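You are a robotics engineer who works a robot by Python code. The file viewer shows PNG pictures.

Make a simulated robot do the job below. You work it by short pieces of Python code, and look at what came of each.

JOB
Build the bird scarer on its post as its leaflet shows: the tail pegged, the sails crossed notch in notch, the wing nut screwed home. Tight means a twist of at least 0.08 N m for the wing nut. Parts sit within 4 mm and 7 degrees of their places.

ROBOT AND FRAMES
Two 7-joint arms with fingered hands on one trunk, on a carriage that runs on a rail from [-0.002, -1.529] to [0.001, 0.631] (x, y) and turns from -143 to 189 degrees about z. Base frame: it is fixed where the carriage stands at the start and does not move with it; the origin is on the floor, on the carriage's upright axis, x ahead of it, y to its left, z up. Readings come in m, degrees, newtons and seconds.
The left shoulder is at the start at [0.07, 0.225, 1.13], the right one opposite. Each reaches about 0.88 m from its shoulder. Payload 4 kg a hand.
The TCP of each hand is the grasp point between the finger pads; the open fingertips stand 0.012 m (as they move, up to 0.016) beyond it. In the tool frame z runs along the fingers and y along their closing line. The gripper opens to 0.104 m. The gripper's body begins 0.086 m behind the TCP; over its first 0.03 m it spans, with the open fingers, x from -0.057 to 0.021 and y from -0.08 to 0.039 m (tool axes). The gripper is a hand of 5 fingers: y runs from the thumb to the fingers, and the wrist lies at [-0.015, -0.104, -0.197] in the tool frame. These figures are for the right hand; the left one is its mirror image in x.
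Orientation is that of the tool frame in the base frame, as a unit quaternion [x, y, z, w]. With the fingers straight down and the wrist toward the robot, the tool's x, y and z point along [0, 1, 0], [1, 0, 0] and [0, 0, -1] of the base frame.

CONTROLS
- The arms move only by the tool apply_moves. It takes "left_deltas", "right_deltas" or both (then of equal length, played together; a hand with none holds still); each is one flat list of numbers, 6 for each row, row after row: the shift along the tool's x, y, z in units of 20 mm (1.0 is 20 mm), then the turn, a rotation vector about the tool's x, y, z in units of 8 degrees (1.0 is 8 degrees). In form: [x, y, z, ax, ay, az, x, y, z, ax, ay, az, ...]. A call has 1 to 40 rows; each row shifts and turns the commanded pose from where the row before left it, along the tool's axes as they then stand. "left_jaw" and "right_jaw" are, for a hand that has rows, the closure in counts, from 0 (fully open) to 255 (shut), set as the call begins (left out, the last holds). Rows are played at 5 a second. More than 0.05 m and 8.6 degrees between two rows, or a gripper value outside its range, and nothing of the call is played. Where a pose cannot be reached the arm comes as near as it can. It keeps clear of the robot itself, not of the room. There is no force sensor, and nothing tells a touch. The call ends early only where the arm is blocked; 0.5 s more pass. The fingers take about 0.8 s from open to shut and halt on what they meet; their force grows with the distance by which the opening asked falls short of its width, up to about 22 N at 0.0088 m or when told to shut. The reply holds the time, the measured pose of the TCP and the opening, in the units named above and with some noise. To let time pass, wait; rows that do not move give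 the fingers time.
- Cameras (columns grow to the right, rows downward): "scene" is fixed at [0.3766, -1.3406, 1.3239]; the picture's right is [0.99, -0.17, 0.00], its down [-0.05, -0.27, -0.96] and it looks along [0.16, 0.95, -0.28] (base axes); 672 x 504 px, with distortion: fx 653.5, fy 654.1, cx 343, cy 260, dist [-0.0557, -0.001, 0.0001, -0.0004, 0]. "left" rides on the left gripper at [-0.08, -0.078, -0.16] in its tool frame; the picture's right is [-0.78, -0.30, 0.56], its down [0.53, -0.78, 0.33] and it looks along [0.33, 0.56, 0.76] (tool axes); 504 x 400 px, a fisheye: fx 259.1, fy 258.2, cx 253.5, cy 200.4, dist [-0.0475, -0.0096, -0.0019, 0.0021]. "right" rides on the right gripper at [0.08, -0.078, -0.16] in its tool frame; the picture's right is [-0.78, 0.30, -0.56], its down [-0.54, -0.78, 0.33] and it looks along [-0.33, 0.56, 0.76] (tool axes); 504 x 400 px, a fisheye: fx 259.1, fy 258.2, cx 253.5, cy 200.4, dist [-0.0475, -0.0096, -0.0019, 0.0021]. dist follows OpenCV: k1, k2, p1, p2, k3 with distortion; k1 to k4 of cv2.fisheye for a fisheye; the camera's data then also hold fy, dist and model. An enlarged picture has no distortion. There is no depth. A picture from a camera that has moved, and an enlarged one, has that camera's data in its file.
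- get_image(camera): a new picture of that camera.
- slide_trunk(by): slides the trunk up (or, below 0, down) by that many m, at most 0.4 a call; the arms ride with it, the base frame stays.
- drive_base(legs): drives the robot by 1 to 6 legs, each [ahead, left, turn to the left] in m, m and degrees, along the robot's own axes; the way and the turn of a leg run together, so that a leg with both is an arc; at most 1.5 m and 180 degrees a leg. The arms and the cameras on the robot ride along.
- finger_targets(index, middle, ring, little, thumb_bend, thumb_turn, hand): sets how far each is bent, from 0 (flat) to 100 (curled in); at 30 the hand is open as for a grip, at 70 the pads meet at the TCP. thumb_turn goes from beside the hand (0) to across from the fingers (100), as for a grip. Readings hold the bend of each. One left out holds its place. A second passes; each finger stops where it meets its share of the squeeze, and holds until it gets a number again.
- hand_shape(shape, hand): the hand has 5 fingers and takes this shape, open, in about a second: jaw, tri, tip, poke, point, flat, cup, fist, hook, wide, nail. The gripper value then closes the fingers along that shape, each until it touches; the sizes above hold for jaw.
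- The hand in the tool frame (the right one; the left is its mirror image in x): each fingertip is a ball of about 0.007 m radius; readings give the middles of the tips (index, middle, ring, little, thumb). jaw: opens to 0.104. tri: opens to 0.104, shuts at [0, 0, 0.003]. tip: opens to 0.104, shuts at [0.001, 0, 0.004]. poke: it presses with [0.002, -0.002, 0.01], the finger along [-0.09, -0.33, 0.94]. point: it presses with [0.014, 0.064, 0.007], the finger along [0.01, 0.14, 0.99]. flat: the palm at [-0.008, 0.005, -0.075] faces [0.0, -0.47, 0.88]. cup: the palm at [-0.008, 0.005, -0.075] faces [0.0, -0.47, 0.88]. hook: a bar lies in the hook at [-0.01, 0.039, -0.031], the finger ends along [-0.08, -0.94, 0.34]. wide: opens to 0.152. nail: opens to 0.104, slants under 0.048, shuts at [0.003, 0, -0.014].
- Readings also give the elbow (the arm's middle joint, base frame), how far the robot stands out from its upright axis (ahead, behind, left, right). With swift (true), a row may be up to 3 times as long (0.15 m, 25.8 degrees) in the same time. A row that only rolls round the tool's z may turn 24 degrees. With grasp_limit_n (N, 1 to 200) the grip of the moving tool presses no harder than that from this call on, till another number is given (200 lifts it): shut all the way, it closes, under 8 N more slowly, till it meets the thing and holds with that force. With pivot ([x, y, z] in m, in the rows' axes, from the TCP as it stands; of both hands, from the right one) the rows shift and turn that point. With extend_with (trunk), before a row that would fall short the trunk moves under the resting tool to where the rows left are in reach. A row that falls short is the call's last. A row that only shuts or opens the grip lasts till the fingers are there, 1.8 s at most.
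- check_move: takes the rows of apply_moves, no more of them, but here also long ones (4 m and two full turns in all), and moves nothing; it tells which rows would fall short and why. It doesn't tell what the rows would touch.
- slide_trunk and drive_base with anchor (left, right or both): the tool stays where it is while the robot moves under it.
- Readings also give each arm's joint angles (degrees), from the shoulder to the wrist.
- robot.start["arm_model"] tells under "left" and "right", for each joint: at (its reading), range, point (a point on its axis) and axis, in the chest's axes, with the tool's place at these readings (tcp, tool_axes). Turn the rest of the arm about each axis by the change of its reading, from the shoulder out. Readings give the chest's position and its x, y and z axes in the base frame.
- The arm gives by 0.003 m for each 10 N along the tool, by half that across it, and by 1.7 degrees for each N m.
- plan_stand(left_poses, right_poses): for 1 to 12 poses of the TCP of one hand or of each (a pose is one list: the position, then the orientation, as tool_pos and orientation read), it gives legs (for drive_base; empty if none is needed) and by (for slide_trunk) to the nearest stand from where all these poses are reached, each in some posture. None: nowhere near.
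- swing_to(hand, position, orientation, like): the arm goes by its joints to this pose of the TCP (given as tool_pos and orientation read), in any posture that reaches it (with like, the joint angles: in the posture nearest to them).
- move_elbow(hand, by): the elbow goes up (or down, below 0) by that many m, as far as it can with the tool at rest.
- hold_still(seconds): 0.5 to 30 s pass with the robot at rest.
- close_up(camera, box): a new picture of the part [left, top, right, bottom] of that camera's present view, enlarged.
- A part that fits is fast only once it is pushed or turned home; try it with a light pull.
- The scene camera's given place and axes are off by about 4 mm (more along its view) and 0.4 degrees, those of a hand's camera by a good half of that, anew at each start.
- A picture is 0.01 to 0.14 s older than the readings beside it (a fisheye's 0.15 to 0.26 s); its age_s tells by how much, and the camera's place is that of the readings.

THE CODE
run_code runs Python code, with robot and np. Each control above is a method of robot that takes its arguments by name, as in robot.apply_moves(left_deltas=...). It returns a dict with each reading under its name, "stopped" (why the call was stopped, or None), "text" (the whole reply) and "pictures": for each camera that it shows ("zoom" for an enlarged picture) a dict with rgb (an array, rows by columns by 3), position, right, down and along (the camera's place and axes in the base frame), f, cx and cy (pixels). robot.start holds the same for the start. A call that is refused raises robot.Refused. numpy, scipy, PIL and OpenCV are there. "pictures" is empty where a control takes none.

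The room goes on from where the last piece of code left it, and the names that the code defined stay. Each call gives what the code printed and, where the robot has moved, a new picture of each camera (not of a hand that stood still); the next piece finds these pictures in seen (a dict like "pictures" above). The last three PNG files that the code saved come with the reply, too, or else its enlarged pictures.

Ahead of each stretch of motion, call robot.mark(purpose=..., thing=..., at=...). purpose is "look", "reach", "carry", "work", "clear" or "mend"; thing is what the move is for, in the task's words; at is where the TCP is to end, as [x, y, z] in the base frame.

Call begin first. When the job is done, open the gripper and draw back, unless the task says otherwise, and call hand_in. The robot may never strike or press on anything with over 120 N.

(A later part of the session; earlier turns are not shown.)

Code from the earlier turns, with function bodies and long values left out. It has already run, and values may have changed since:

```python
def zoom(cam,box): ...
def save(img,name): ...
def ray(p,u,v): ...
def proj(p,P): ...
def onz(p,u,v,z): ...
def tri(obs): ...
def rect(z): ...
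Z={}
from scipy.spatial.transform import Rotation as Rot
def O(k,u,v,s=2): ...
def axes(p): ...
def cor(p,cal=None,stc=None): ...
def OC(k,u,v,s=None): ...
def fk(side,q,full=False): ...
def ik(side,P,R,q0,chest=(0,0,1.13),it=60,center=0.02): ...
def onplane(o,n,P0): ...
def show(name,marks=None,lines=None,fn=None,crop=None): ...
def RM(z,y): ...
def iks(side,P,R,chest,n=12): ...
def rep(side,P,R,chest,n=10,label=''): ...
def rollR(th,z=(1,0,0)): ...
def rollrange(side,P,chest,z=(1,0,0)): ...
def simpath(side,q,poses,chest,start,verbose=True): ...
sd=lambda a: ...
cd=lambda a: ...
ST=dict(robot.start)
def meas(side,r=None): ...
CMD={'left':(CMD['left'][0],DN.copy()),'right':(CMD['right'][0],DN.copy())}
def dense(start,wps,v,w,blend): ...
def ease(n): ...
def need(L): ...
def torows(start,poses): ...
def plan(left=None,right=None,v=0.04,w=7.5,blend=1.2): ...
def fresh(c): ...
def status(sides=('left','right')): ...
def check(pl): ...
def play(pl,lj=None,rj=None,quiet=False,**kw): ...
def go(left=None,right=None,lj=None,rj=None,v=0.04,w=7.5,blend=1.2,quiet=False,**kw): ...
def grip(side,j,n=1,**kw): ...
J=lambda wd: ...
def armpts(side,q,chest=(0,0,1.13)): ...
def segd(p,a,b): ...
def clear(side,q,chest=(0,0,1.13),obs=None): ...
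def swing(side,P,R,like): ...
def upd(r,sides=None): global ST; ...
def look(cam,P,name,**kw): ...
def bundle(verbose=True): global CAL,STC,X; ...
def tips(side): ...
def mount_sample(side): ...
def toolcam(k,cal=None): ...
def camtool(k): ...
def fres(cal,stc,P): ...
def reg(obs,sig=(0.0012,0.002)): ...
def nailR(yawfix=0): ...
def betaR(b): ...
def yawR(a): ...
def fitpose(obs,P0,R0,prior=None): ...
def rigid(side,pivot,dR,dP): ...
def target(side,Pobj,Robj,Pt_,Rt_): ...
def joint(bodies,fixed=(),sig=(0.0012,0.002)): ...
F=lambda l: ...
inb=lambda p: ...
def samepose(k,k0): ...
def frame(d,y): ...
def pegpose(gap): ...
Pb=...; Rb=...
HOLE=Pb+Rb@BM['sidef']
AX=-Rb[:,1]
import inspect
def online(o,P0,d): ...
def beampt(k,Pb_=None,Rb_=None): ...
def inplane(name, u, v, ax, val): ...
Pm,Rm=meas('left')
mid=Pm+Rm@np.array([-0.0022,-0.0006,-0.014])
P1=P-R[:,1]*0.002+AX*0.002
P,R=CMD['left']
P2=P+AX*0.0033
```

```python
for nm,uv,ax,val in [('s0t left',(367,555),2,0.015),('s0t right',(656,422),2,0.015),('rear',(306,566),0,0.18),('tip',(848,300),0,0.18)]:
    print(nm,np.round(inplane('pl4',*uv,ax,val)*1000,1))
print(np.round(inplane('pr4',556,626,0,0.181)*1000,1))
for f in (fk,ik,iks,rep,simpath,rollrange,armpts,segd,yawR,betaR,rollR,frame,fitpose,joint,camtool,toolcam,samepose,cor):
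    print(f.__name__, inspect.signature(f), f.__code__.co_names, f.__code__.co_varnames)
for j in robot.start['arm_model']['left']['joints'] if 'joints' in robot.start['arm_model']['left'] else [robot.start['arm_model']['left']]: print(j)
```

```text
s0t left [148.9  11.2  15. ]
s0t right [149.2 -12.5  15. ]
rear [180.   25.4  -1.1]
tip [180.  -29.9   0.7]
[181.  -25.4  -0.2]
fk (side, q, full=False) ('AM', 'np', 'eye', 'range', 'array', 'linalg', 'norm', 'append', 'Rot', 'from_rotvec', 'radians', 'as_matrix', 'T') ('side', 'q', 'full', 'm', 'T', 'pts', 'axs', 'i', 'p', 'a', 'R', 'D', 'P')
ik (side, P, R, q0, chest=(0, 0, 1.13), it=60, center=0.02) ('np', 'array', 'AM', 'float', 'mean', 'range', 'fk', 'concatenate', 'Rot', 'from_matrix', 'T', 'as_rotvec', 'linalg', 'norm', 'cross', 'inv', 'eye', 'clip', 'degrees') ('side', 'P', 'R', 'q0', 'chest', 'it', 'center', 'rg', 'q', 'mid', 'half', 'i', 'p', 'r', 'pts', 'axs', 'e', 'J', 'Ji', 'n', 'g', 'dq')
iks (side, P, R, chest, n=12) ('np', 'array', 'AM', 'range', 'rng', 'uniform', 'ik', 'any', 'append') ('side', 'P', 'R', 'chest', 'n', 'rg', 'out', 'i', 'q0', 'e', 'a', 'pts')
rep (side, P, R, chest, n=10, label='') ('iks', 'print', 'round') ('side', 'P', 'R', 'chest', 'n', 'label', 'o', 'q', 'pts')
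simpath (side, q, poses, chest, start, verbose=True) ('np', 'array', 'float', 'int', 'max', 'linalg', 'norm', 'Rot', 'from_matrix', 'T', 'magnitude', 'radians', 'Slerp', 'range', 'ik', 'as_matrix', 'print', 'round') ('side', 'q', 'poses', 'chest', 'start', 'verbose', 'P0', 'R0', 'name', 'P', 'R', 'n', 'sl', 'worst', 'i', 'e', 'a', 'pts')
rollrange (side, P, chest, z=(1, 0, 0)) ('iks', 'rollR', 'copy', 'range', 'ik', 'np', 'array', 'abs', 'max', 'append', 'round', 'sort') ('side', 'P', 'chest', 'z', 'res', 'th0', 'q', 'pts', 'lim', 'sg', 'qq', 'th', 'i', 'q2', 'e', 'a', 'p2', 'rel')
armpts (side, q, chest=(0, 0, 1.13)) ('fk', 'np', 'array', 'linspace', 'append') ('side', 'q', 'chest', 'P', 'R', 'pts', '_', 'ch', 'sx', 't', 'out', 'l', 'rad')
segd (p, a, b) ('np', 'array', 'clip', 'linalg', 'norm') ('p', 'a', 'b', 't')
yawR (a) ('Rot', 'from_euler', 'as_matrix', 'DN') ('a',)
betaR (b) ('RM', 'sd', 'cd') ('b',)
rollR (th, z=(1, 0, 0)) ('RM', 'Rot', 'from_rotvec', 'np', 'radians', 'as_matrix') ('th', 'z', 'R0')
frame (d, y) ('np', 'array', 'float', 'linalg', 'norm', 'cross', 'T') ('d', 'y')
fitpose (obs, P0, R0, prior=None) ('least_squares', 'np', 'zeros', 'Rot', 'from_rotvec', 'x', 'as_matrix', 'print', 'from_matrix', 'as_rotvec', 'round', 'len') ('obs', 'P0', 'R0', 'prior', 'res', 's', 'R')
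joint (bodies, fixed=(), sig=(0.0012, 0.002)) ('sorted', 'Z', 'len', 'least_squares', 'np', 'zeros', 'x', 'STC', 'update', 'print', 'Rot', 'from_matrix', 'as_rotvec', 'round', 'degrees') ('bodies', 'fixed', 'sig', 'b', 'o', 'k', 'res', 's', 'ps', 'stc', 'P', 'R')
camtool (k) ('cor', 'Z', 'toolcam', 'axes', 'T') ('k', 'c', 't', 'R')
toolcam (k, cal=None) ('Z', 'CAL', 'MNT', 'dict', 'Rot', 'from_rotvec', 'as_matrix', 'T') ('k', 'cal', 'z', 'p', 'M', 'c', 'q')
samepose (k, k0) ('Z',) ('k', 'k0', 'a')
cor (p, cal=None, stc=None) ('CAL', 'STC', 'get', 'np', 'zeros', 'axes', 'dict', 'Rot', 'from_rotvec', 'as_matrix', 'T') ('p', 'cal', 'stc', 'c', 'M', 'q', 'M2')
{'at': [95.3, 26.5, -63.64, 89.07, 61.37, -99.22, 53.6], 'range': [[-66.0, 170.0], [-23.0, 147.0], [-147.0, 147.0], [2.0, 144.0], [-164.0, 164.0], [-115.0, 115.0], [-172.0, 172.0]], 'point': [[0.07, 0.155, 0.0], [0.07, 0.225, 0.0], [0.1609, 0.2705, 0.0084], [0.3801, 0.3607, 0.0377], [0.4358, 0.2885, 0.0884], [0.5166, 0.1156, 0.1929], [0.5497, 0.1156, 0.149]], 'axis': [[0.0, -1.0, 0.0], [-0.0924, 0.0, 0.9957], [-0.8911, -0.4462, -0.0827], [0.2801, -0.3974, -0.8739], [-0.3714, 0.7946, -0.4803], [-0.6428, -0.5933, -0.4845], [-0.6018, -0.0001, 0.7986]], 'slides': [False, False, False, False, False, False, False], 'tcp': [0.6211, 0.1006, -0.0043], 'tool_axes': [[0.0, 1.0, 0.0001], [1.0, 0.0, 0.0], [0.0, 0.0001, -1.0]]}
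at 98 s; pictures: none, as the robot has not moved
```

```python
ch=(0,0,1.13)
q=np.array(ST['left_joint angles']); print(q)
a=armpts('left',q); print(len(a),a[0],a[-1])
def clear_beam(side,q,chest=ch):
    o=[]
    for p,rad in armpts(side,q,chest):
        d=min(segd(p,beampt((-0.122,0,0)),beampt((0.225,0,0)))-0.02, segd(p,np.array([0.5444,-0.1695,0.86]),np.array([0.5444,-0.1695,1.03]))-0.013)
        o.append(d-rad)
    return min(o)
SP=X['spacer']-np.array([0,0,0.008])
for ang in (-90,-75,-60,-45,-30,0):
    for tilt in (0,):
        R=RM((0,0,-1),(cd(ang),sd(ang),0))
        for qq,pts in iks('left',SP,R,ch,n=10)[:3]:
            print('pick',ang,np.round(qq),'elb',np.round(pts[3],3),'clear',round(clear_beam('left',qq),3))
NOSE=beampt((-0.075,0,0)); AD=Rb[:,0]
print(NOSE,AD)
for th in (0,45,90,135,180,-135,-90,-45):
    R=rollR(th,AD); 
    for dx in (0.065,0.015):
        o=iks('left',NOSE-AD*dx,R,ch,n=8)
        print('nose',th,'y=',np.round(R[:,1],2),dx,[np.round(qq).astype(int).tolist() for qq,pts in o[:2]])
```

```text
[ 87.5  -0.2 -88.7  70.7  16.4 -66.3  91.5]
3 [ 0.7309 -0.1334  1.0206] [(array([0.07 , 0.225, 1.13 ]), 0.055), (array([0.1185, 0.222 , 1.128 ]), 0.055), (array([0.167 , 0.219 , 1.1259]), 0.055), (array([0.2156, 0.2159, 1.1239]), 0.055), (array([0.2641, 0.2129, 1.1218]), 0.055), (array([0.3126, 0.2099, 1.1198]), 0.055), (array([0.3611, 0.2069, 1.1177]), 0.055), (array([0.4096, 0.2038, 1.1157]), 0.055), (array([0.4096, 0.2038, 1.1157]), 0.048), (array([0.4234, 0.171 , 1.1158]), 0.048), (array([0.4371, 0.1381, 1.1159]), 0.048), (array([0.4509, 0.1052, 1.1161]), 0.048), (array([0.4646, 0.0724, 1.1162]), 0.048), (array([0.4784, 0.0395, 1.1164]), 0.048), (array([0.4921, 0.0066, 1.1165]), 0.048), (array([ 0.5058, -0.0262,  1.1167]), 0.048), (array([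 0.5196, -0.0591,  1.1168]), 0.048), (array([ 0.5333, -0.092 ,  1.117 ]), 0.048), (array([ 0.5886, -0.0979,  1.0987]), 0.045), (array([ 0.6442, -0.1023,  1.0894]), 0.04), (array([ 0.6941, -0.105 ,  1.0882]), 0.04), (array([ 0.749 , -0.1242,  1.0813]), 0.025), (array([ 0.7636, -0.1313,  1.0434]), 0.02), (array([ 0.6981, -0.1355,  0.9977]), 0.02), (array([ 0.6695, -0.1273,  1.0379]), 0.02), (array([ 0.5658, -0.1886,  1.1258]), 0.022)]
Traceback (most recent call last):
  File "code90", line 15, in <module>
    print('pick',ang,np.round(qq),'elb',np.round(pts[3],3),'clear',round(clear_beam('left',qq),3))
                                                                         ~~~~~~~~~~^^^^^^^^^^^
  File "code90", line 6, in clear_beam
    for p,rad in armpts(side,q,chest):
        ^^^^^
ValueError: too many values to unpack (expected 2)
at 98 s; pictures: none, as the robot has not moved
```

```python
def clear_beam(side,q,chest=ch,skip=()):
    o=[]
    for i,(p,rad) in enumerate(armpts(side,q,chest)[2]):
        if i in skip: o.append(9); continue
        d=min(segd(p,beampt((-0.122,0,0)),beampt((0.225,0,0)))-0.02, segd(p,np.array([0.5444,-0.1695,0.86]),np.array([0.5444,-0.1695,1.03]))-0.013)
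        o.append(d-rad)
    return round(min(o),3),int(np.argmin(o))
for ang in (-90,-75,-60,-45,-30,0):
    R=RM((0,0,-1),(cd(ang),sd(ang),0))
    for qq,pts in iks('left',SP,R,ch,n=10)[:3]:
        print('pick',ang,np.round(qq),'elb',np.round(pts[3],3),'clear',clear_beam('left',qq))
NOSE=beampt((-0.075,0,0)); AD=Rb[:,0]
print(NOSE,AD)
for th in (0,45,90,135,180,-135,-90,-45):
    R=rollR(th,AD); 
    for dx in (0.065,0.015):
        o=iks('left',NOSE-AD*dx,R,ch,n=8)
        print('nose',th,'y=',np.round(R[:,1],2),dx,[np.round(qq).astype(int).tolist() for qq,pts in o[:2]])
```

```text
pick -60 [ 78. -17. -66.  16.  81. -55. -35.] elb [0.384 0.106 1.073] clear (np.float64(0.011), 25)
pick -60 [ 79. -17. -71.  15. -94.  54. 144.] elb [0.384 0.105 1.076] clear (np.float64(0.011), 25)
pick -45 [ 76. -11. -74.  33.  69. -52.  -3.] elb [0.392 0.141 1.058] clear (np.float64(-0.015), 25)
pick -45 [ 65. -21. -24.  33.  23. -63. -16.] elb [0.364 0.097 1.014] clear (np.float64(-0.015), 25)
pick -30 [ 77. -10. -78.  39.  57. -54.  23.] elb [0.393 0.144 1.057] clear (np.float64(-0.023), 25)
pick -30 [  83.  -10.  -95.   39. -107.   48. -154.] elb [0.399 0.146 1.087] clear (np.float64(-0.023), 25)
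pick -30 [ 62. -21. -28.  39.  13. -64.   5.] elb [0.356 0.095 0.999] clear (np.float64(-0.023), 25)
pick 0 [ 78. -18. -82.  33.  43. -65.  59.] elb [0.382 0.104 1.067] clear (np.float64(-0.029), 17)
pick 0 [  89.  -19. -115.   33. -104.   55. -115.] elb [0.385 0.096 1.116] clear (np.float64(-0.029), 17)
[ 0.4695 -0.1706  1.0376] [ 0.9992  0.0149 -0.0363]
nose 0 y= [0.04 0.   1.  ] 0.065 [[35, -10, -90, 102, -90, -91, 68], [-7, -21, -63, 102, 47, 49, -96]]
nose 0 y= [0.04 0.   1.  ] 0.015 [[42, -9, -88, 97, -83, -91, 73], [39, -9, -86, 97, 94, 88, -107]]
nose 45 y= [ 0.04 -0.71  0.71] 0.065 [[55, -2, -98, 118, -57, -89, 29], [15, -6, -73, 118, -74, -49, 10]]
nose 45 y= [ 0.04 -0.71  0.71] 0.015 [[65, 0, -100, 114, -50, -88, 39], [3, -14, -56, 114, -73, -27, 3]]
nose 90 y= [ 0.01 -1.    0.  ] 0.065 [[110, -12, -112, 127, 7, -96, 34], [50, -3, -83, 127, -25, -85, -29]]
nose 90 y= [ 0.01 -1.    0.  ] 0.015 [[106, -5, -113, 122, 1, -87, 30]]
nose 135 y= [-0.02 -0.71 -0.71] 0.065 [[119, -13, -102, 120, 44, -83, -8]]
nose 135 y= [-0.02 -0.71 -0.71] 0.015 [[115, -8, -105, 116, 41, -78, -14], [36, -20, -61, 116, -16, -99, -93]]
nose 180 y= [-0.04 -0.   -1.  ] 0.065 []
nose 180 y= [-0.04 -0.   -1.  ] 0.015 [[118, -19, -103, 100, 69, -90, -58], [109, -18, -97, 100, -119, 98, 118]]
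nose -135 y= [-0.04  0.71 -0.71] 0.065 []
nose -135 y= [-0.04  0.71 -0.71] 0.015 []
nose -90 y= [-0.01  1.    0.  ] 0.065 []
nose -90 y= [-0.01  1.    0.  ] 0.015 []
nose -45 y= [0.02 0.71 0.71] 0.065 []
nose -45 y= [0.02 0.71 0.71] 0.015 []
at 98 s; pictures: none, as the robot has not moved
```

```python
q0=np.array(ST['left_joint angles'])
def downR(yaw,tilt,tdir):
    R=RM((0,0,-1),(cd(yaw),sd(yaw),0))
    ax=np.cross([0,0,-1],[cd(tdir),sd(tdir),0])
    return Rot.from_rotvec(ax*np.radians(tilt)).as_matrix()@R
for yaw in (-85,-75,-65):
    for tilt,td in ((6,-20),(10,-20),(10,-45),(14,-20)):
        R=downR(yaw,tilt,td)
        r=ik('left',SP,R,np.array([76,-11,-74,33,69,-52,-3.]))
        print(yaw,tilt,td,np.round(R[:,2],2),np.round(r[0]),np.round(r[1],4),clear_beam('left',r[0]))
```

```text
-85 6 -20 [ 0.1  -0.04 -0.99] [ 80. -21. -58.   4.  91. -62. -76.] 0.0165 (np.float64(0.032), 19)
-85 10 -20 [ 0.16 -0.06 -0.98] [ 79. -20. -55.   6.  87. -59. -75.] 0.0043 (np.float64(0.036), 19)
-85 10 -45 [ 0.12 -0.12 -0.98] [ 75. -14. -55.  19.  87. -60. -69.] 0.0112 (np.float64(0.044), 19)
-85 14 -20 [ 0.23 -0.08 -0.97] [ 75. -12. -63.  25.  89. -55. -67.] 0.0001 (np.float64(0.038), 19)
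-75 6 -20 [ 0.1  -0.04 -0.99] [ 78. -18. -59.  12.  85. -56. -59.] 0.0011 (np.float64(0.034), 19)
-75 10 -20 [ 0.16 -0.06 -0.98] [ 74. -11. -66.  28.  85. -52. -51.] 0.0001 (np.float64(0.037), 19)
-75 10 -45 [ 0.12 -0.12 -0.98] [ 74. -11. -62.  24.  89. -53. -56.] 0.0001 (np.float64(0.043), 19)
-75 14 -20 [ 0.23 -0.08 -0.97] [ 72.  -6. -68.  37.  82. -48. -47.] 0.0 (np.float64(0.04), 19)
-65 6 -20 [ 0.1  -0.04 -0.99] [ 75. -10. -68.  30.  80. -51. -35.] 0.0001 (np.float64(0.03), 25)
-65 10 -20 [ 0.16 -0.06 -0.98] [ 73.  -6. -70.  39.  77. -47. -31.] 0.0 (np.float64(0.038), 25)
-65 10 -45 [ 0.12 -0.12 -0.98] [ 72.  -6. -67.  37.  81. -48. -35.] 0.0 (np.float64(0.044), 19)
-65 14 -20 [ 0.23 -0.08 -0.97] [ 72.  -3. -72.  45.  74. -43. -27.] 0.0 (np.float64(0.04), 25)
at 98 s; pictures: none, as the robot has not moved
```

```python
from scipy.spatial.transform import Slerp
def slerpR(R0,R1,t): return Slerp([0,1],Rot.from_matrix([R0,R1]))(t).as_matrix()
def simclear(side,way,q,chest=ch,n=5,skip=(),start=None,fn=None):
    P0,R0=start or CMD[side]
    q=np.array(q,float)
    for P,R in way:
        for t in np.linspace(0,1,n+1)[1:]:
            r=ik(side,P0+(P-P0)*t,slerpR(R0,R,t),q,chest); q=r[0]
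            print(np.round(P0+(P-P0)*t,3),np.round(q).astype(int),round(r[1],4),(fn or clear_beam)(side,q,chest,skip))
        P0,R0=P,R
RS=downR(-65,5,-52)
P,R=CMD['left']
W=[(P-AX*0.035+np.array([0,0,-0.005]),R),(np.array([0.71,-0.085,0.96]),slerpR(R,RS,0.5)),(np.array([0.697,-0.125,0.895]),RS)]
simclear('left',W,q0,n=4)
pl=plan(left=W)
print(check(pl))
```

```text
[ 0.732 -0.124  1.018] [ 85   1 -85  72  14 -67  89] 0.0 (np.float64(0.007), 22)
[ 0.731 -0.115  1.017] [ 83   3 -83  74  12 -67  87] 0.0 (np.float64(0.015), 22)
[ 0.731 -0.106  1.016] [ 81   4 -80  75  11 -68  85] 0.0 (np.float64(0.023), 22)
[ 0.731 -0.097  1.014] [ 80   5 -79  77  10 -68  84] 0.0 (np.float64(0.032), 22)
[ 0.726 -0.094  1.001] [ 79   8 -78  79  15 -61  75] 0.0 (np.float64(0.029), 22)
[ 0.721 -0.091  0.987] [ 79  11 -78  79  23 -55  65] 0.0 (np.float64(0.029), 22)
[ 0.715 -0.088  0.974] [ 79  13 -78  78  33 -50  53] 0.0 (np.float64(0.023), 21)
[ 0.71  -0.085  0.96 ] [ 80  14 -79  76  45 -45  39] 0.0 (np.float64(0.02), 21)
[ 0.707 -0.095  0.944] [ 80  12 -79  70  58 -43  23] 0.0 (np.float64(0.012), 21)
[ 0.704 -0.105  0.928] [ 80   8 -78  62  71 -44   5] 0.0 (np.float64(0.014), 21)
[ 0.7   -0.115  0.911] [ 79   3 -75  53  80 -49 -13] 0.0 (np.float64(0.011), 20)
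[ 0.697 -0.125  0.895] [ 79  -3 -72  40  87 -55 -29] 0.0 (np.float64(0.009), 20)
every row is in reach
left fingertips at the last pose, as now bent (base frame): [[0.692, -0.128, 0.91], [0.699, -0.116, 0.955], [0.713, -0.105, 0.961], [0.723, -0.099, 0.966], [0.69, -0.118, 0.91]]
None
at 98 s; pictures: scene
```

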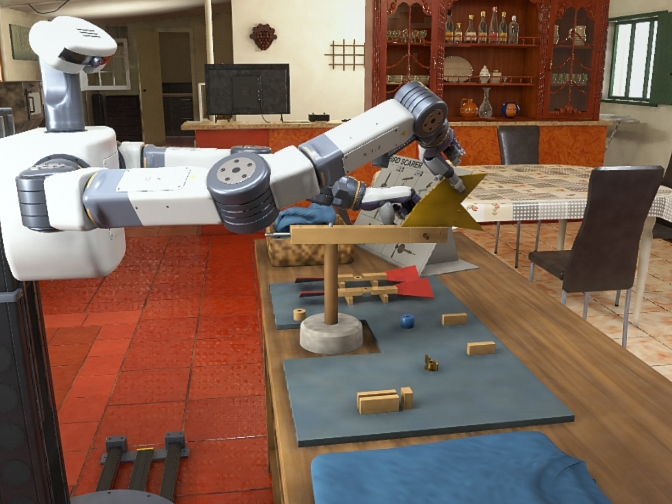

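```python
P,R=CMD['left']
HOV=np.array([0.694,-0.108,0.885])
W=[(P-AX*0.045+np.array([0,0,-0.005]),R),(np.array([0.705,-0.06,0.955]),slerpR(R,RS,0.5)),(HOV,RS)]
simclear('left',W,q0,n=2)
robot.mark(purpose='reach',thing='spacer',at=[0.703,-0.146,0.843])
go(left=W,v=0.03)
upd(robot.hand_shape(shape='tri',hand='left'))
print(ST['left_fingertips'])
look('left',X['spacer'],'sp1',mag=3,marks=[X['spacer']])
look('right',X['spacer']+[0,0.02,0.02],'sp1r',mag=3,marks=[X['spacer']]+tips('left'))
```

```text
[ 0.731 -0.11   1.017] [ 85   4 -85  75  14 -67  89] 0.0 (np.float64(0.02), 22)
[ 0.731 -0.087  1.014] [ 82   7 -82  78  12 -67  87] 0.0 (np.float64(0.042), 22)
[ 0.718 -0.074  0.985] [ 81  14 -82  82  25 -54  69] 0.0 (np.float64(0.046), 21)
[ 0.705 -0.06   0.955] [ 83  19 -85  80  47 -42  43] 0.0 (np.float64(0.046), 21)
[ 0.7   -0.084  0.92 ] [ 84  13 -87  66  77 -39   7] 0.0 (np.float64(0.033), 21)
[ 0.694 -0.108  0.885] [ 81   1 -81  45  95 -51 -28] 0.0 (np.float64(0.028), 20)
left P [ 0.6931 -0.1072  0.8857] dP mm [-0.9  0.8  0.7] dR [0.2 0.  0.1] w 0.0 q [ 84.   2. -90.  45. 104. -47. -29.] elb [0.4097, 0.2175, 1.0985]
t 100.7 chest [0.0006, -0.001, 1.1321] stopped None
[[-0.008, 0.0571, 0.0034], [0.0076, 0.0506, 0.0041], [0.0249, -0.0069, -0.0567], [0.0365, -0.0089, -0.0638], [0.0, -0.0566, 0.0014]]
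at 102 s; pictures: scene, left, sp1.png, sp1r.png
```

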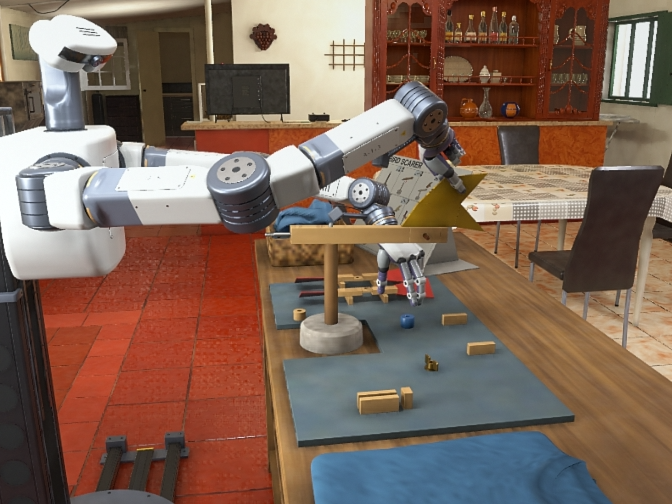

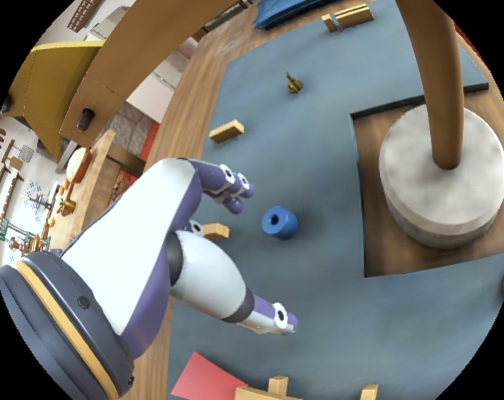

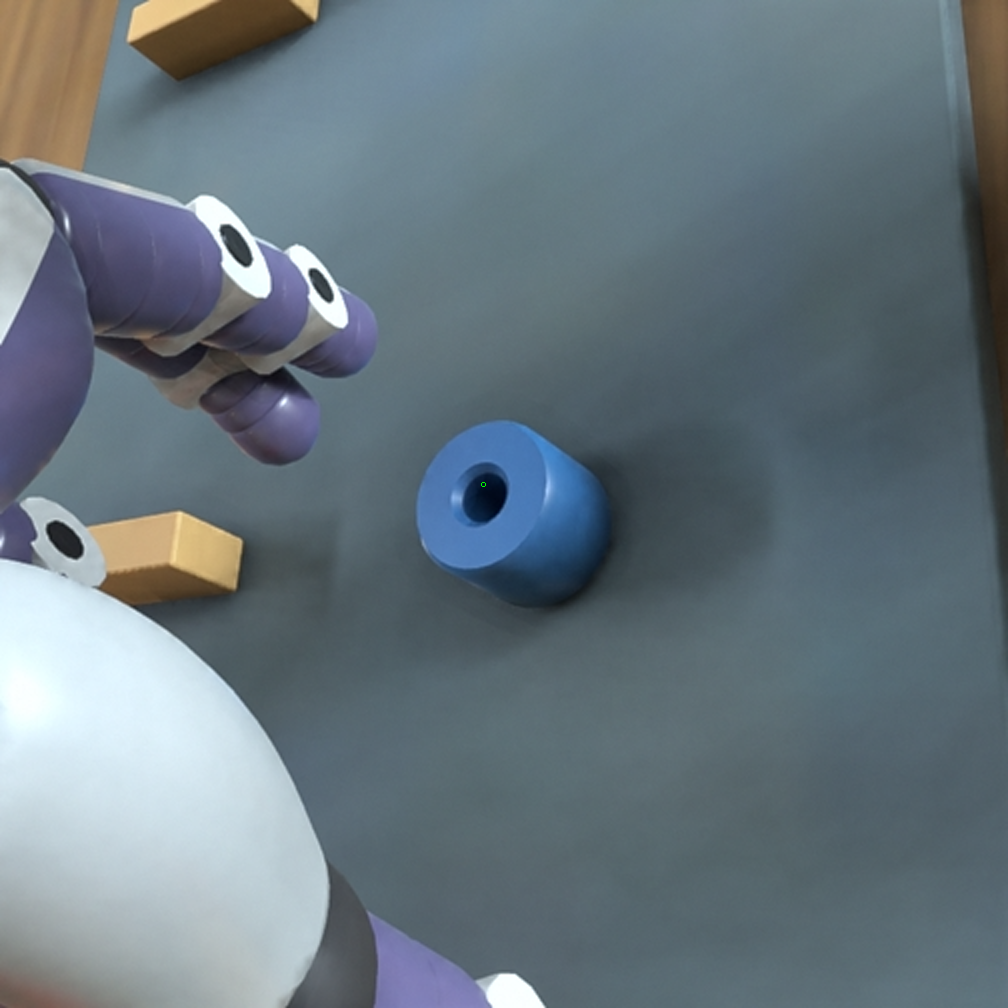

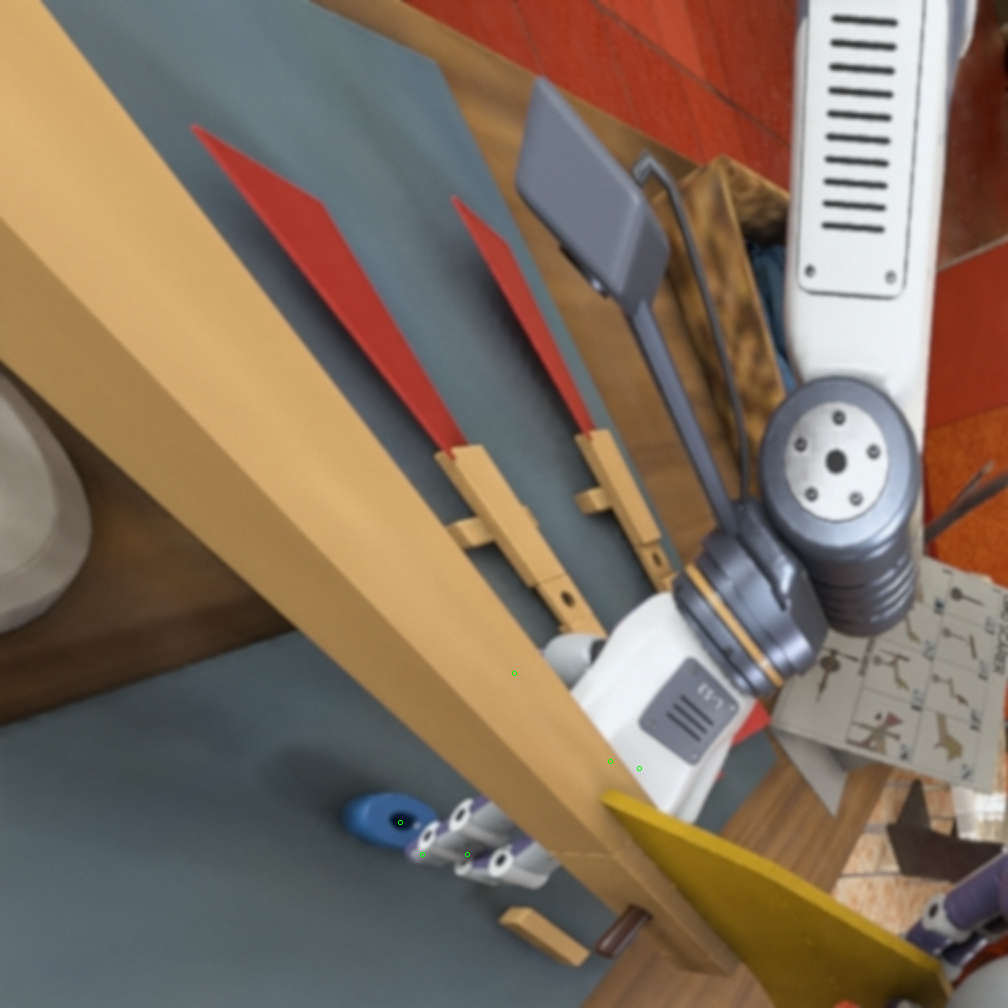

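```python
sp=onplane(OC('sp1',480,494),np.array([0,0,1.]),np.array([0,0,0.8535])); print(sp, X['spacer'])
sp=0.6*sp+0.4*X['spacer']
G=np.array([sp[0],sp[1],0.8445])-RS@np.array([0,0.0,0.003])
robot.mark(purpose='reach',thing='spacer',at=[float(v) for v in G])
go(left=[(G+np.array([-0.001,0.002,0.026]),RS),(G,RS)],lj=J(0.058),v=0.015,blend=0.6)
print(ST['left_fingertips'],tips('left'))
look('left',sp,'sp2',mag=4,marks=[sp])
look('scene',sp,'sp2s',mag=6,marks=[sp]+tips('left'))
```

```text
[ 0.7046 -0.1449  0.8535] [ 0.7037 -0.1462  0.854 ]
left P [ 0.7026 -0.1454  0.849 ] dP mm [-1.5 -0.2  1.5] dR [0.  0.1 0.3] w 0.0575 q [ 80. -11. -86.  26. 105. -48. -39.] elb [0.3951, 0.1402, 1.0753]
t 103.4 chest [0.0006, -0.0012, 1.1321] stopped None
[[-0.0086, 0.036, 0.0043], [0.0088, 0.0357, 0.0041], [0.0253, -0.0065, -0.0545], [0.0357, -0.0083, -0.0624], [0.0003, -0.0364, 0.003]] [array([ 0.7104, -0.1818,  0.8476]), array([ 0.726 , -0.1741,  0.8481]), array([ 0.7198, -0.125 ,  0.9032]), array([ 0.7281, -0.1184,  0.9111]), array([ 0.6875, -0.1127,  0.843 ])]
at 103 s; pictures: scene, left, sp2.png, sp2s.png
```

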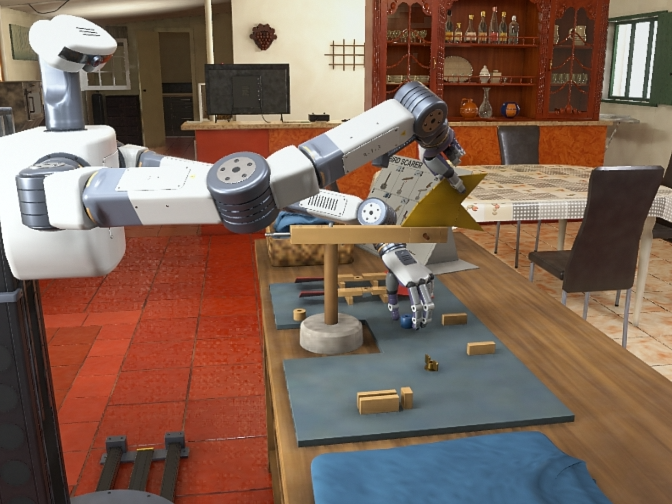

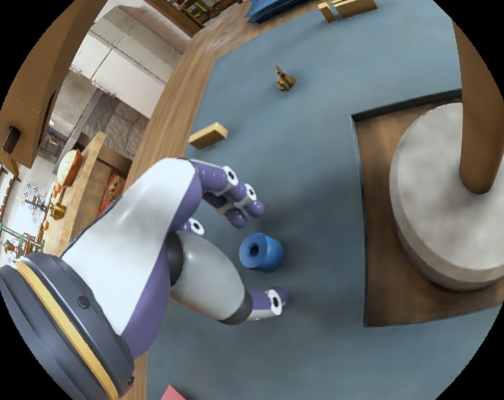

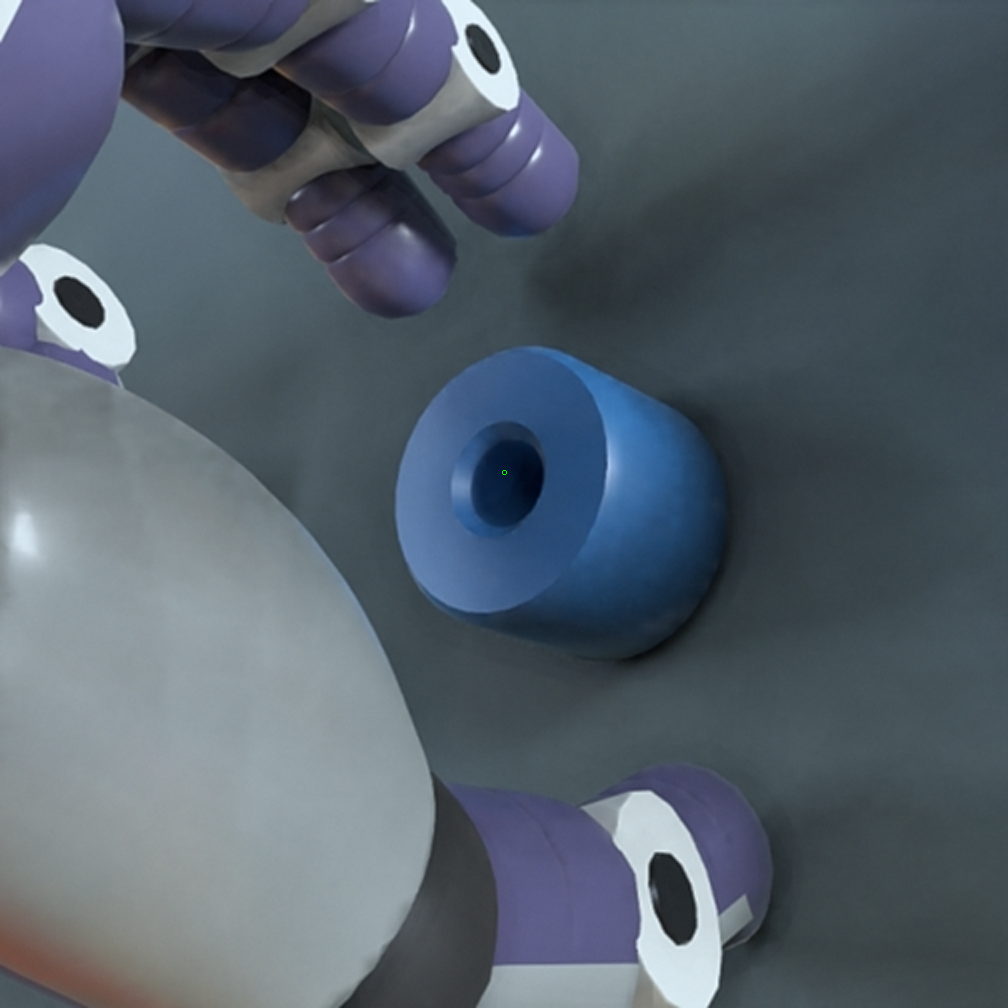

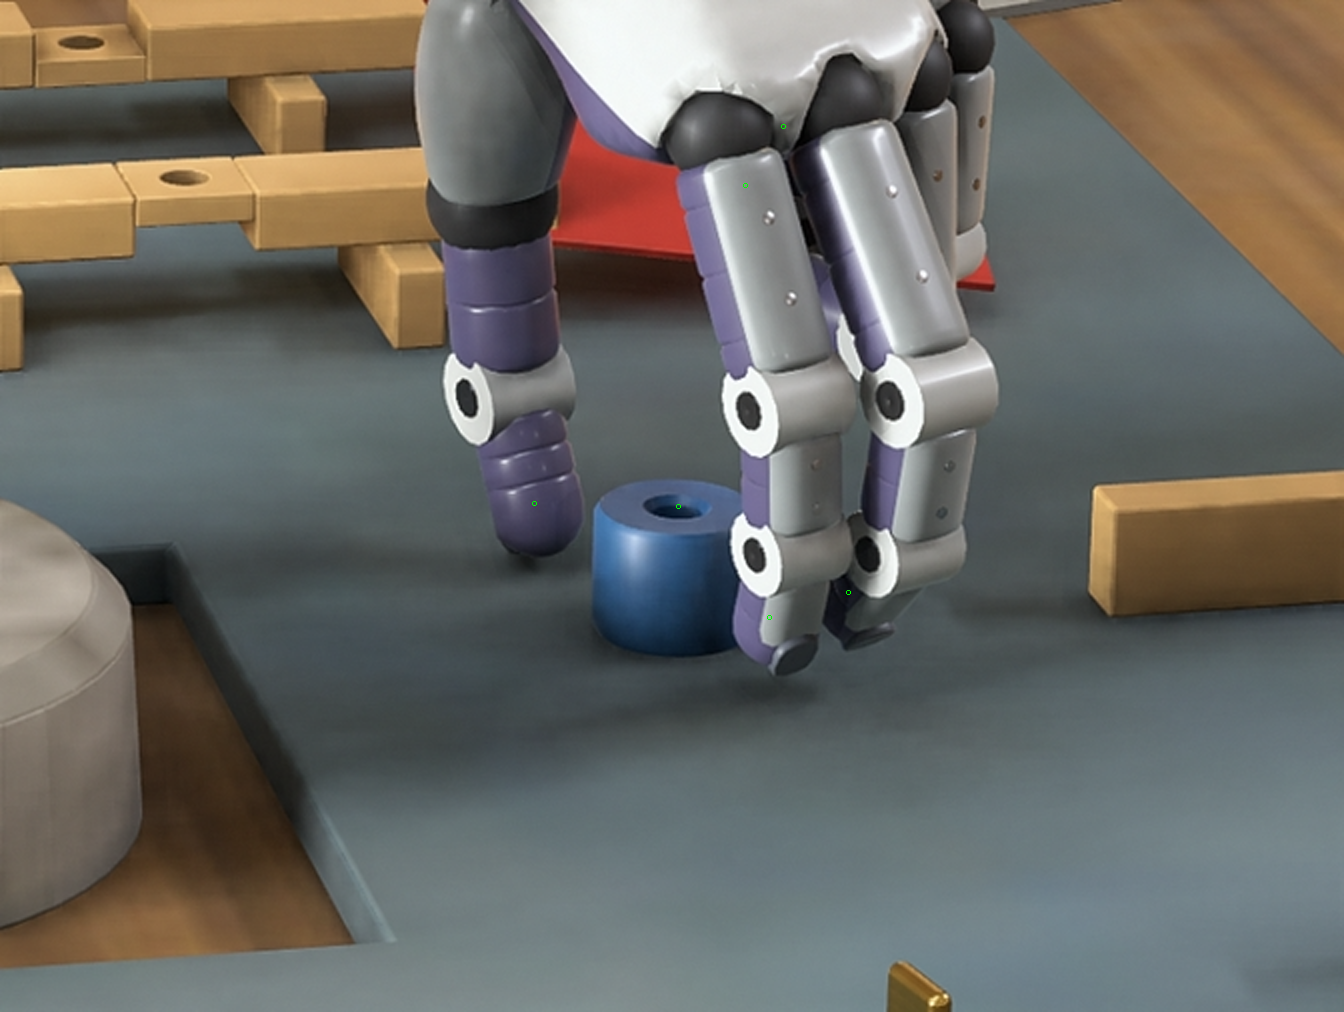

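```python
grip('left',255,grasp_limit_n=7)
print(ST['left_fingertips'])
look('left',sp,'sp3',mag=4,marks=[sp])
robot.mark(purpose='carry',thing='spacer',at=[0.456,-0.171,1.038])
P,R=CMD['left']
if 0.02<ST['left_gripper_width']<0.034:
    go(left=[(P+np.array([0,0.002,0.015]),R),(P+np.array([-0.01,0.03,0.035]),R)],v=0.015)
    print(ST['left_fingertips'])
    P,R=CMD['left']
    look('left',P,'sp4',mag=4)
    look('scene',P,'sp4s',mag=6)
```

```text
left P [ 0.7025 -0.1453  0.8489] dP mm [-1.6 -0.1  1.4] dR [0.  0.1 0.3] w 0.0192 q [ 80. -11. -86.  26. 105. -48. -39.] elb [0.3951, 0.1402, 1.0753]
t 105.6 chest [0.0006, -0.0011, 1.1321] stopped None
[[-0.0085, 0.015, 0.0043], [0.0093, 0.0153, 0.0034], [0.0249, -0.007, -0.0605], [0.036, -0.0078, -0.0657], [-0.0004, -0.0199, 0.0032]]
at 106 s; pictures: scene, left, sp3.png
```

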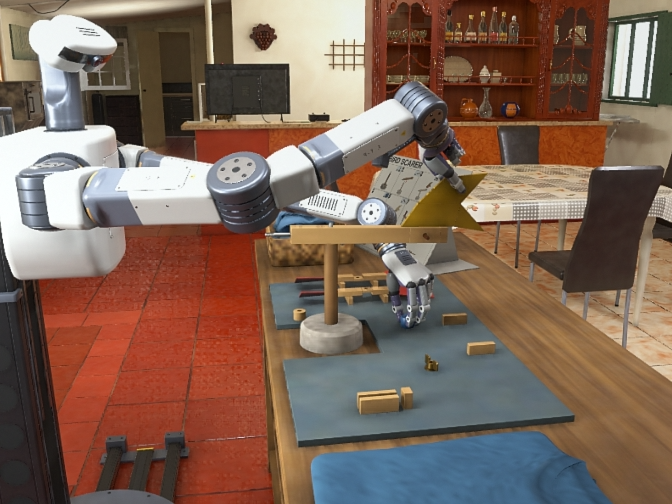

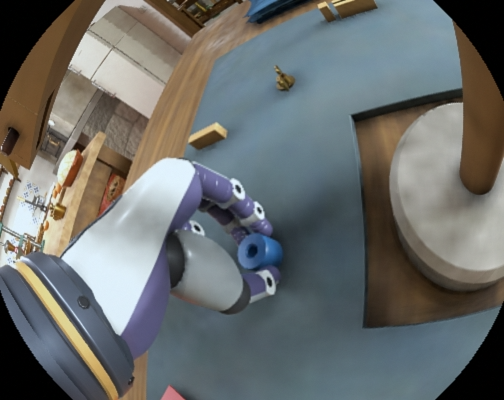

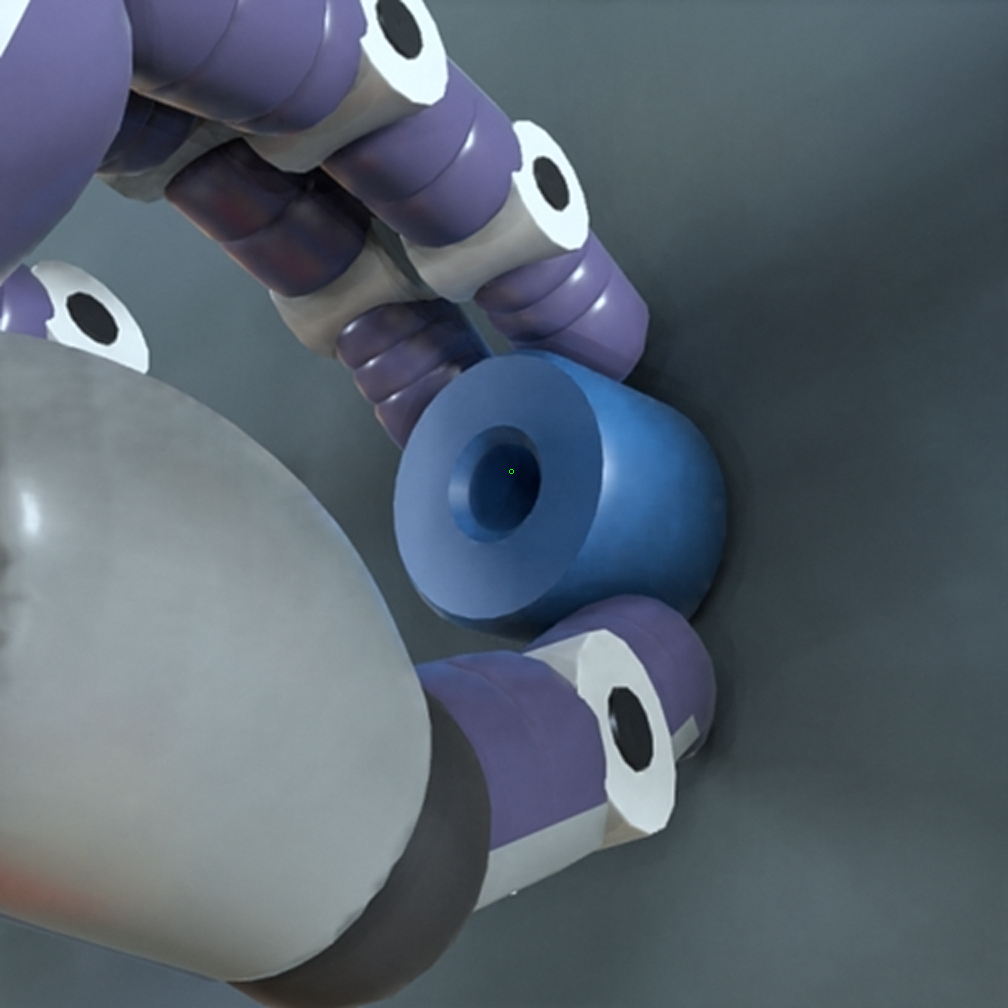

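```python
q0=np.array(ST['left_joint angles'])
P,R=CMD['left']
def nosePose(th,Xb,tilt=0):
    R=rollR(th,AD)
    R=R@Rot.from_euler('x',-tilt,degrees=True).as_matrix()   # tool z leans toward tool y
    return beampt((Xb,0,0)),R
for th in (20,45):
    PN,RN=nosePose(th,-0.152,4)
    print(th,np.round(RN.T@AD,3),np.round(RS.T@[0,0,-1],3))
    W=[(P+np.array([0,0.002,0.015]),R),(np.array([0.68,-0.07,0.90]),R),(np.array([0.53,0.0,0.97]),slerpR(R,RN,0.45)),(np.array([0.40,-0.07,1.03]),slerpR(R,RN,0.9)),(PN,RN)]
    simclear('left',W,q0,n=2)
    print(check(plan(left=W)))
qr=np.array(ST['right_joint angles']); Pr,Rr=CMD['right']
for q3 in (-55,-70,-85,-100,-115,-130):
    qq=qr.copy(); qq[2]=q3; qq[4]+= (-55-q3)
    r=ik('right',Pr,Rr,qq,ch,center=0.0); print(np.round(r[0]),round(r[1],4),np.round(r[3][3],3))
```

```text
20 [ 0.    -0.07   0.998] [-0.02  -0.085  0.996]
[ 0.704 -0.144  0.855] [ 79 -10 -80  27  98 -50 -38] 0.0001 (np.float64(0.033), 19)
[ 0.704 -0.143  0.862] [ 79 -10 -76  28  94 -51 -37] 0.0001 (np.float64(0.028), 19)
[ 0.692 -0.107  0.881] [ 78   1 -75  46  89 -53 -28] 0.0 (np.float64(0.032), 20)
[ 0.68 -0.07  0.9 ] [ 78   9 -73  57  86 -56 -24] 0.0 (np.float64(0.051), 20)
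[ 0.605 -0.035  0.935] [ 74  31 -78 102  48 -44  18] 0.0 (np.float64(0.064), 21)
[0.53 0.   0.97] [ 58  40 -71 129   6 -53  41] 0.0 (np.float64(0.099), 21)
[ 0.465 -0.035  1.   ] [ 41  28 -74 137 -37 -66  43] 0.0 (np.float64(0.072), 21)
[ 0.4  -0.07  1.03] [ 27  14 -82 131 -78 -68  44] 0.0 (np.float64(0.052), 22)
[ 0.396 -0.121  1.035] [ 24   4 -82 121 -87 -66  46] 0.0 (np.float64(0.015), 22)
[ 0.393 -0.172  1.04 ] [ 24  -5 -83 110 -95 -67  50] 0.0 (np.float64(0.008), 23)
every row is in reach
left fingertips at the last pose, as now bent (base frame): [[0.394, -0.185, 1.052], [0.394, -0.169, 1.059], [0.331, -0.145, 1.041], [0.325, -0.135, 1.044], [0.394, -0.165, 1.022]]
None
45 [ 0.    -0.07   0.998] [-0.02  -0.085  0.996]
[ 0.704 -0.144  0.855] [ 79 -10 -80  27  98 -50 -38] 0.0001 (np.float64(0.033), 19)
[ 0.704 -0.143  0.862] [ 79 -10 -76  28  94 -51 -37] 0.0001 (np.float64(0.028), 19)
[ 0.692 -0.107  0.881] [ 78   1 -75  46  89 -53 -28] 0.0 (np.float64(0.032), 20)
[ 0.68 -0.07  0.9 ] [ 78   9 -73  57  86 -56 -24] 0.0 (np.float64(0.051), 20)
[ 0.605 -0.035  0.935] [ 76  29 -79 101  53 -46  11] 0.0 (np.float64(0.061), 21)
[0.53 0.   0.97] [ 66  40 -75 128  16 -53  30] 0.0 (np.float64(0.09), 21)
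[ 0.465 -0.035  1.   ] [ 53  31 -78 139 -20 -69  30] 0.0 (np.float64(0.057), 21)
[ 0.4  -0.07  1.03] [ 40  19 -86 138 -56 -72  21] 0.0 (np.float64(0.037), 22)
[ 0.396 -0.121  1.035] [ 35   9 -85 130 -63 -68  19] 0.0 (np.float64(0.001), 22)
[ 0.393 -0.172  1.04 ] [ 32   0 -85 120 -71 -64  19] 0.0 (np.float64(0.008), 23)
every row is in reach
left fingertips at the last pose, as now bent (base frame): [[0.394, -0.189, 1.045], [0.395, -0.177, 1.059], [0.332, -0.147, 1.053], [0.326, -0.139, 1.06], [0.395, -0.158, 1.027]]
None
[ 91.  24. -57.  45.  97. -68. -88.] 0.0 [ 0.387 -0.348  1.146]
[ 96.  26. -71.  45. 109. -63. -89.] 0.0 [ 0.381 -0.358  1.168]
[101.  27. -84.  45. 122. -58. -92.] 0.0 [ 0.376 -0.362  1.19 ]
[106.  27. -98.  45. 135. -55. -95.] 0.0 [ 0.371 -0.362  1.212]
[ 111.   26. -111.   45.  149.  -52. -100.] 0.0 [ 0.366 -0.357  1.234]
[ 114.   25. -120.   45.  159.  -50. -104.] 0.0 [ 0.364 -0.351  1.248]
at 106 s; pictures: scene
```

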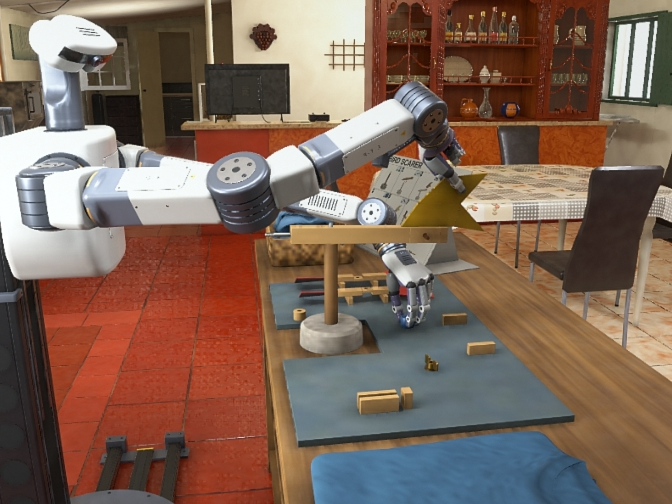

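```python
robot.mark(purpose='clear',thing='room at the axle for spacer and sails',at=[float(v) for v in CMD['right'][0]])
r=robot.move_elbow(hand='right',by=0.06); upd(r)
print(r['stopped'],r['right_elbow'],r['right_tool_pos'],r['right_joint angles'],r['left_tool_pos'],r['chest position'])
robot.mark(purpose='carry',thing='spacer',at=[0.456,-0.171,1.038])
P,R=CMD['left']
print(CMD)
go(left=[(P+np.array([0,0.002,0.015]),R),(np.array([0.69,-0.10,0.885]),R)],v=0.02)
print(ST['left_fingertips'])
P,R=CMD['left']
look('left',P,'sp4',mag=4)
look('scene',P,'sp4s',mag=6)
look('scene',np.array([0.47,-0.17,1.035]),'nos2',mag=6)
```

```text
None [0.3724, -0.3636, 1.2028] [0.7907, -0.1657, 1.1175] [103.9, 27.0, -92.3, 44.9, 129.8, -56.2, -93.9] [0.7026, -0.1451, 0.8487] [0.0005, 0.0003, 1.1296]
{'left': (array([ 0.7041, -0.1452,  0.8475]), array([[ 0.9058,  0.4203,  0.0537],
       [ 0.4233, -0.9034, -0.0687],
       [ 0.0196,  0.0849, -0.9962]])), 'right': (array([ 0.7906, -0.1647,  1.1165]), array([[-0.7568, -0.0288,  0.653 ],
       [ 0.019 ,  0.9976,  0.0661],
       [-0.6534,  0.0625, -0.7545]]))}
left P [ 0.6884 -0.0995  0.8868] dP mm [-1.6  0.5  1.8] dR [0.2 0.  0.3] w 0.019 q [ 86.   4. -92.  49. 105. -46. -27.] elb [0.409, 0.229, 1.0999]
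t 108.3 chest [0.0004, 0.0002, 1.1283] stopped None
[[-0.0085, 0.015, 0.0043], [0.0093, 0.0153, 0.0034], [0.0245, -0.0055, -0.0647], [0.0368, -0.0058, -0.0708], [-0.0004, -0.0199, 0.0032]]
at 108 s; pictures: scene, left, sp4.png, sp4s.png, nos2.png
```

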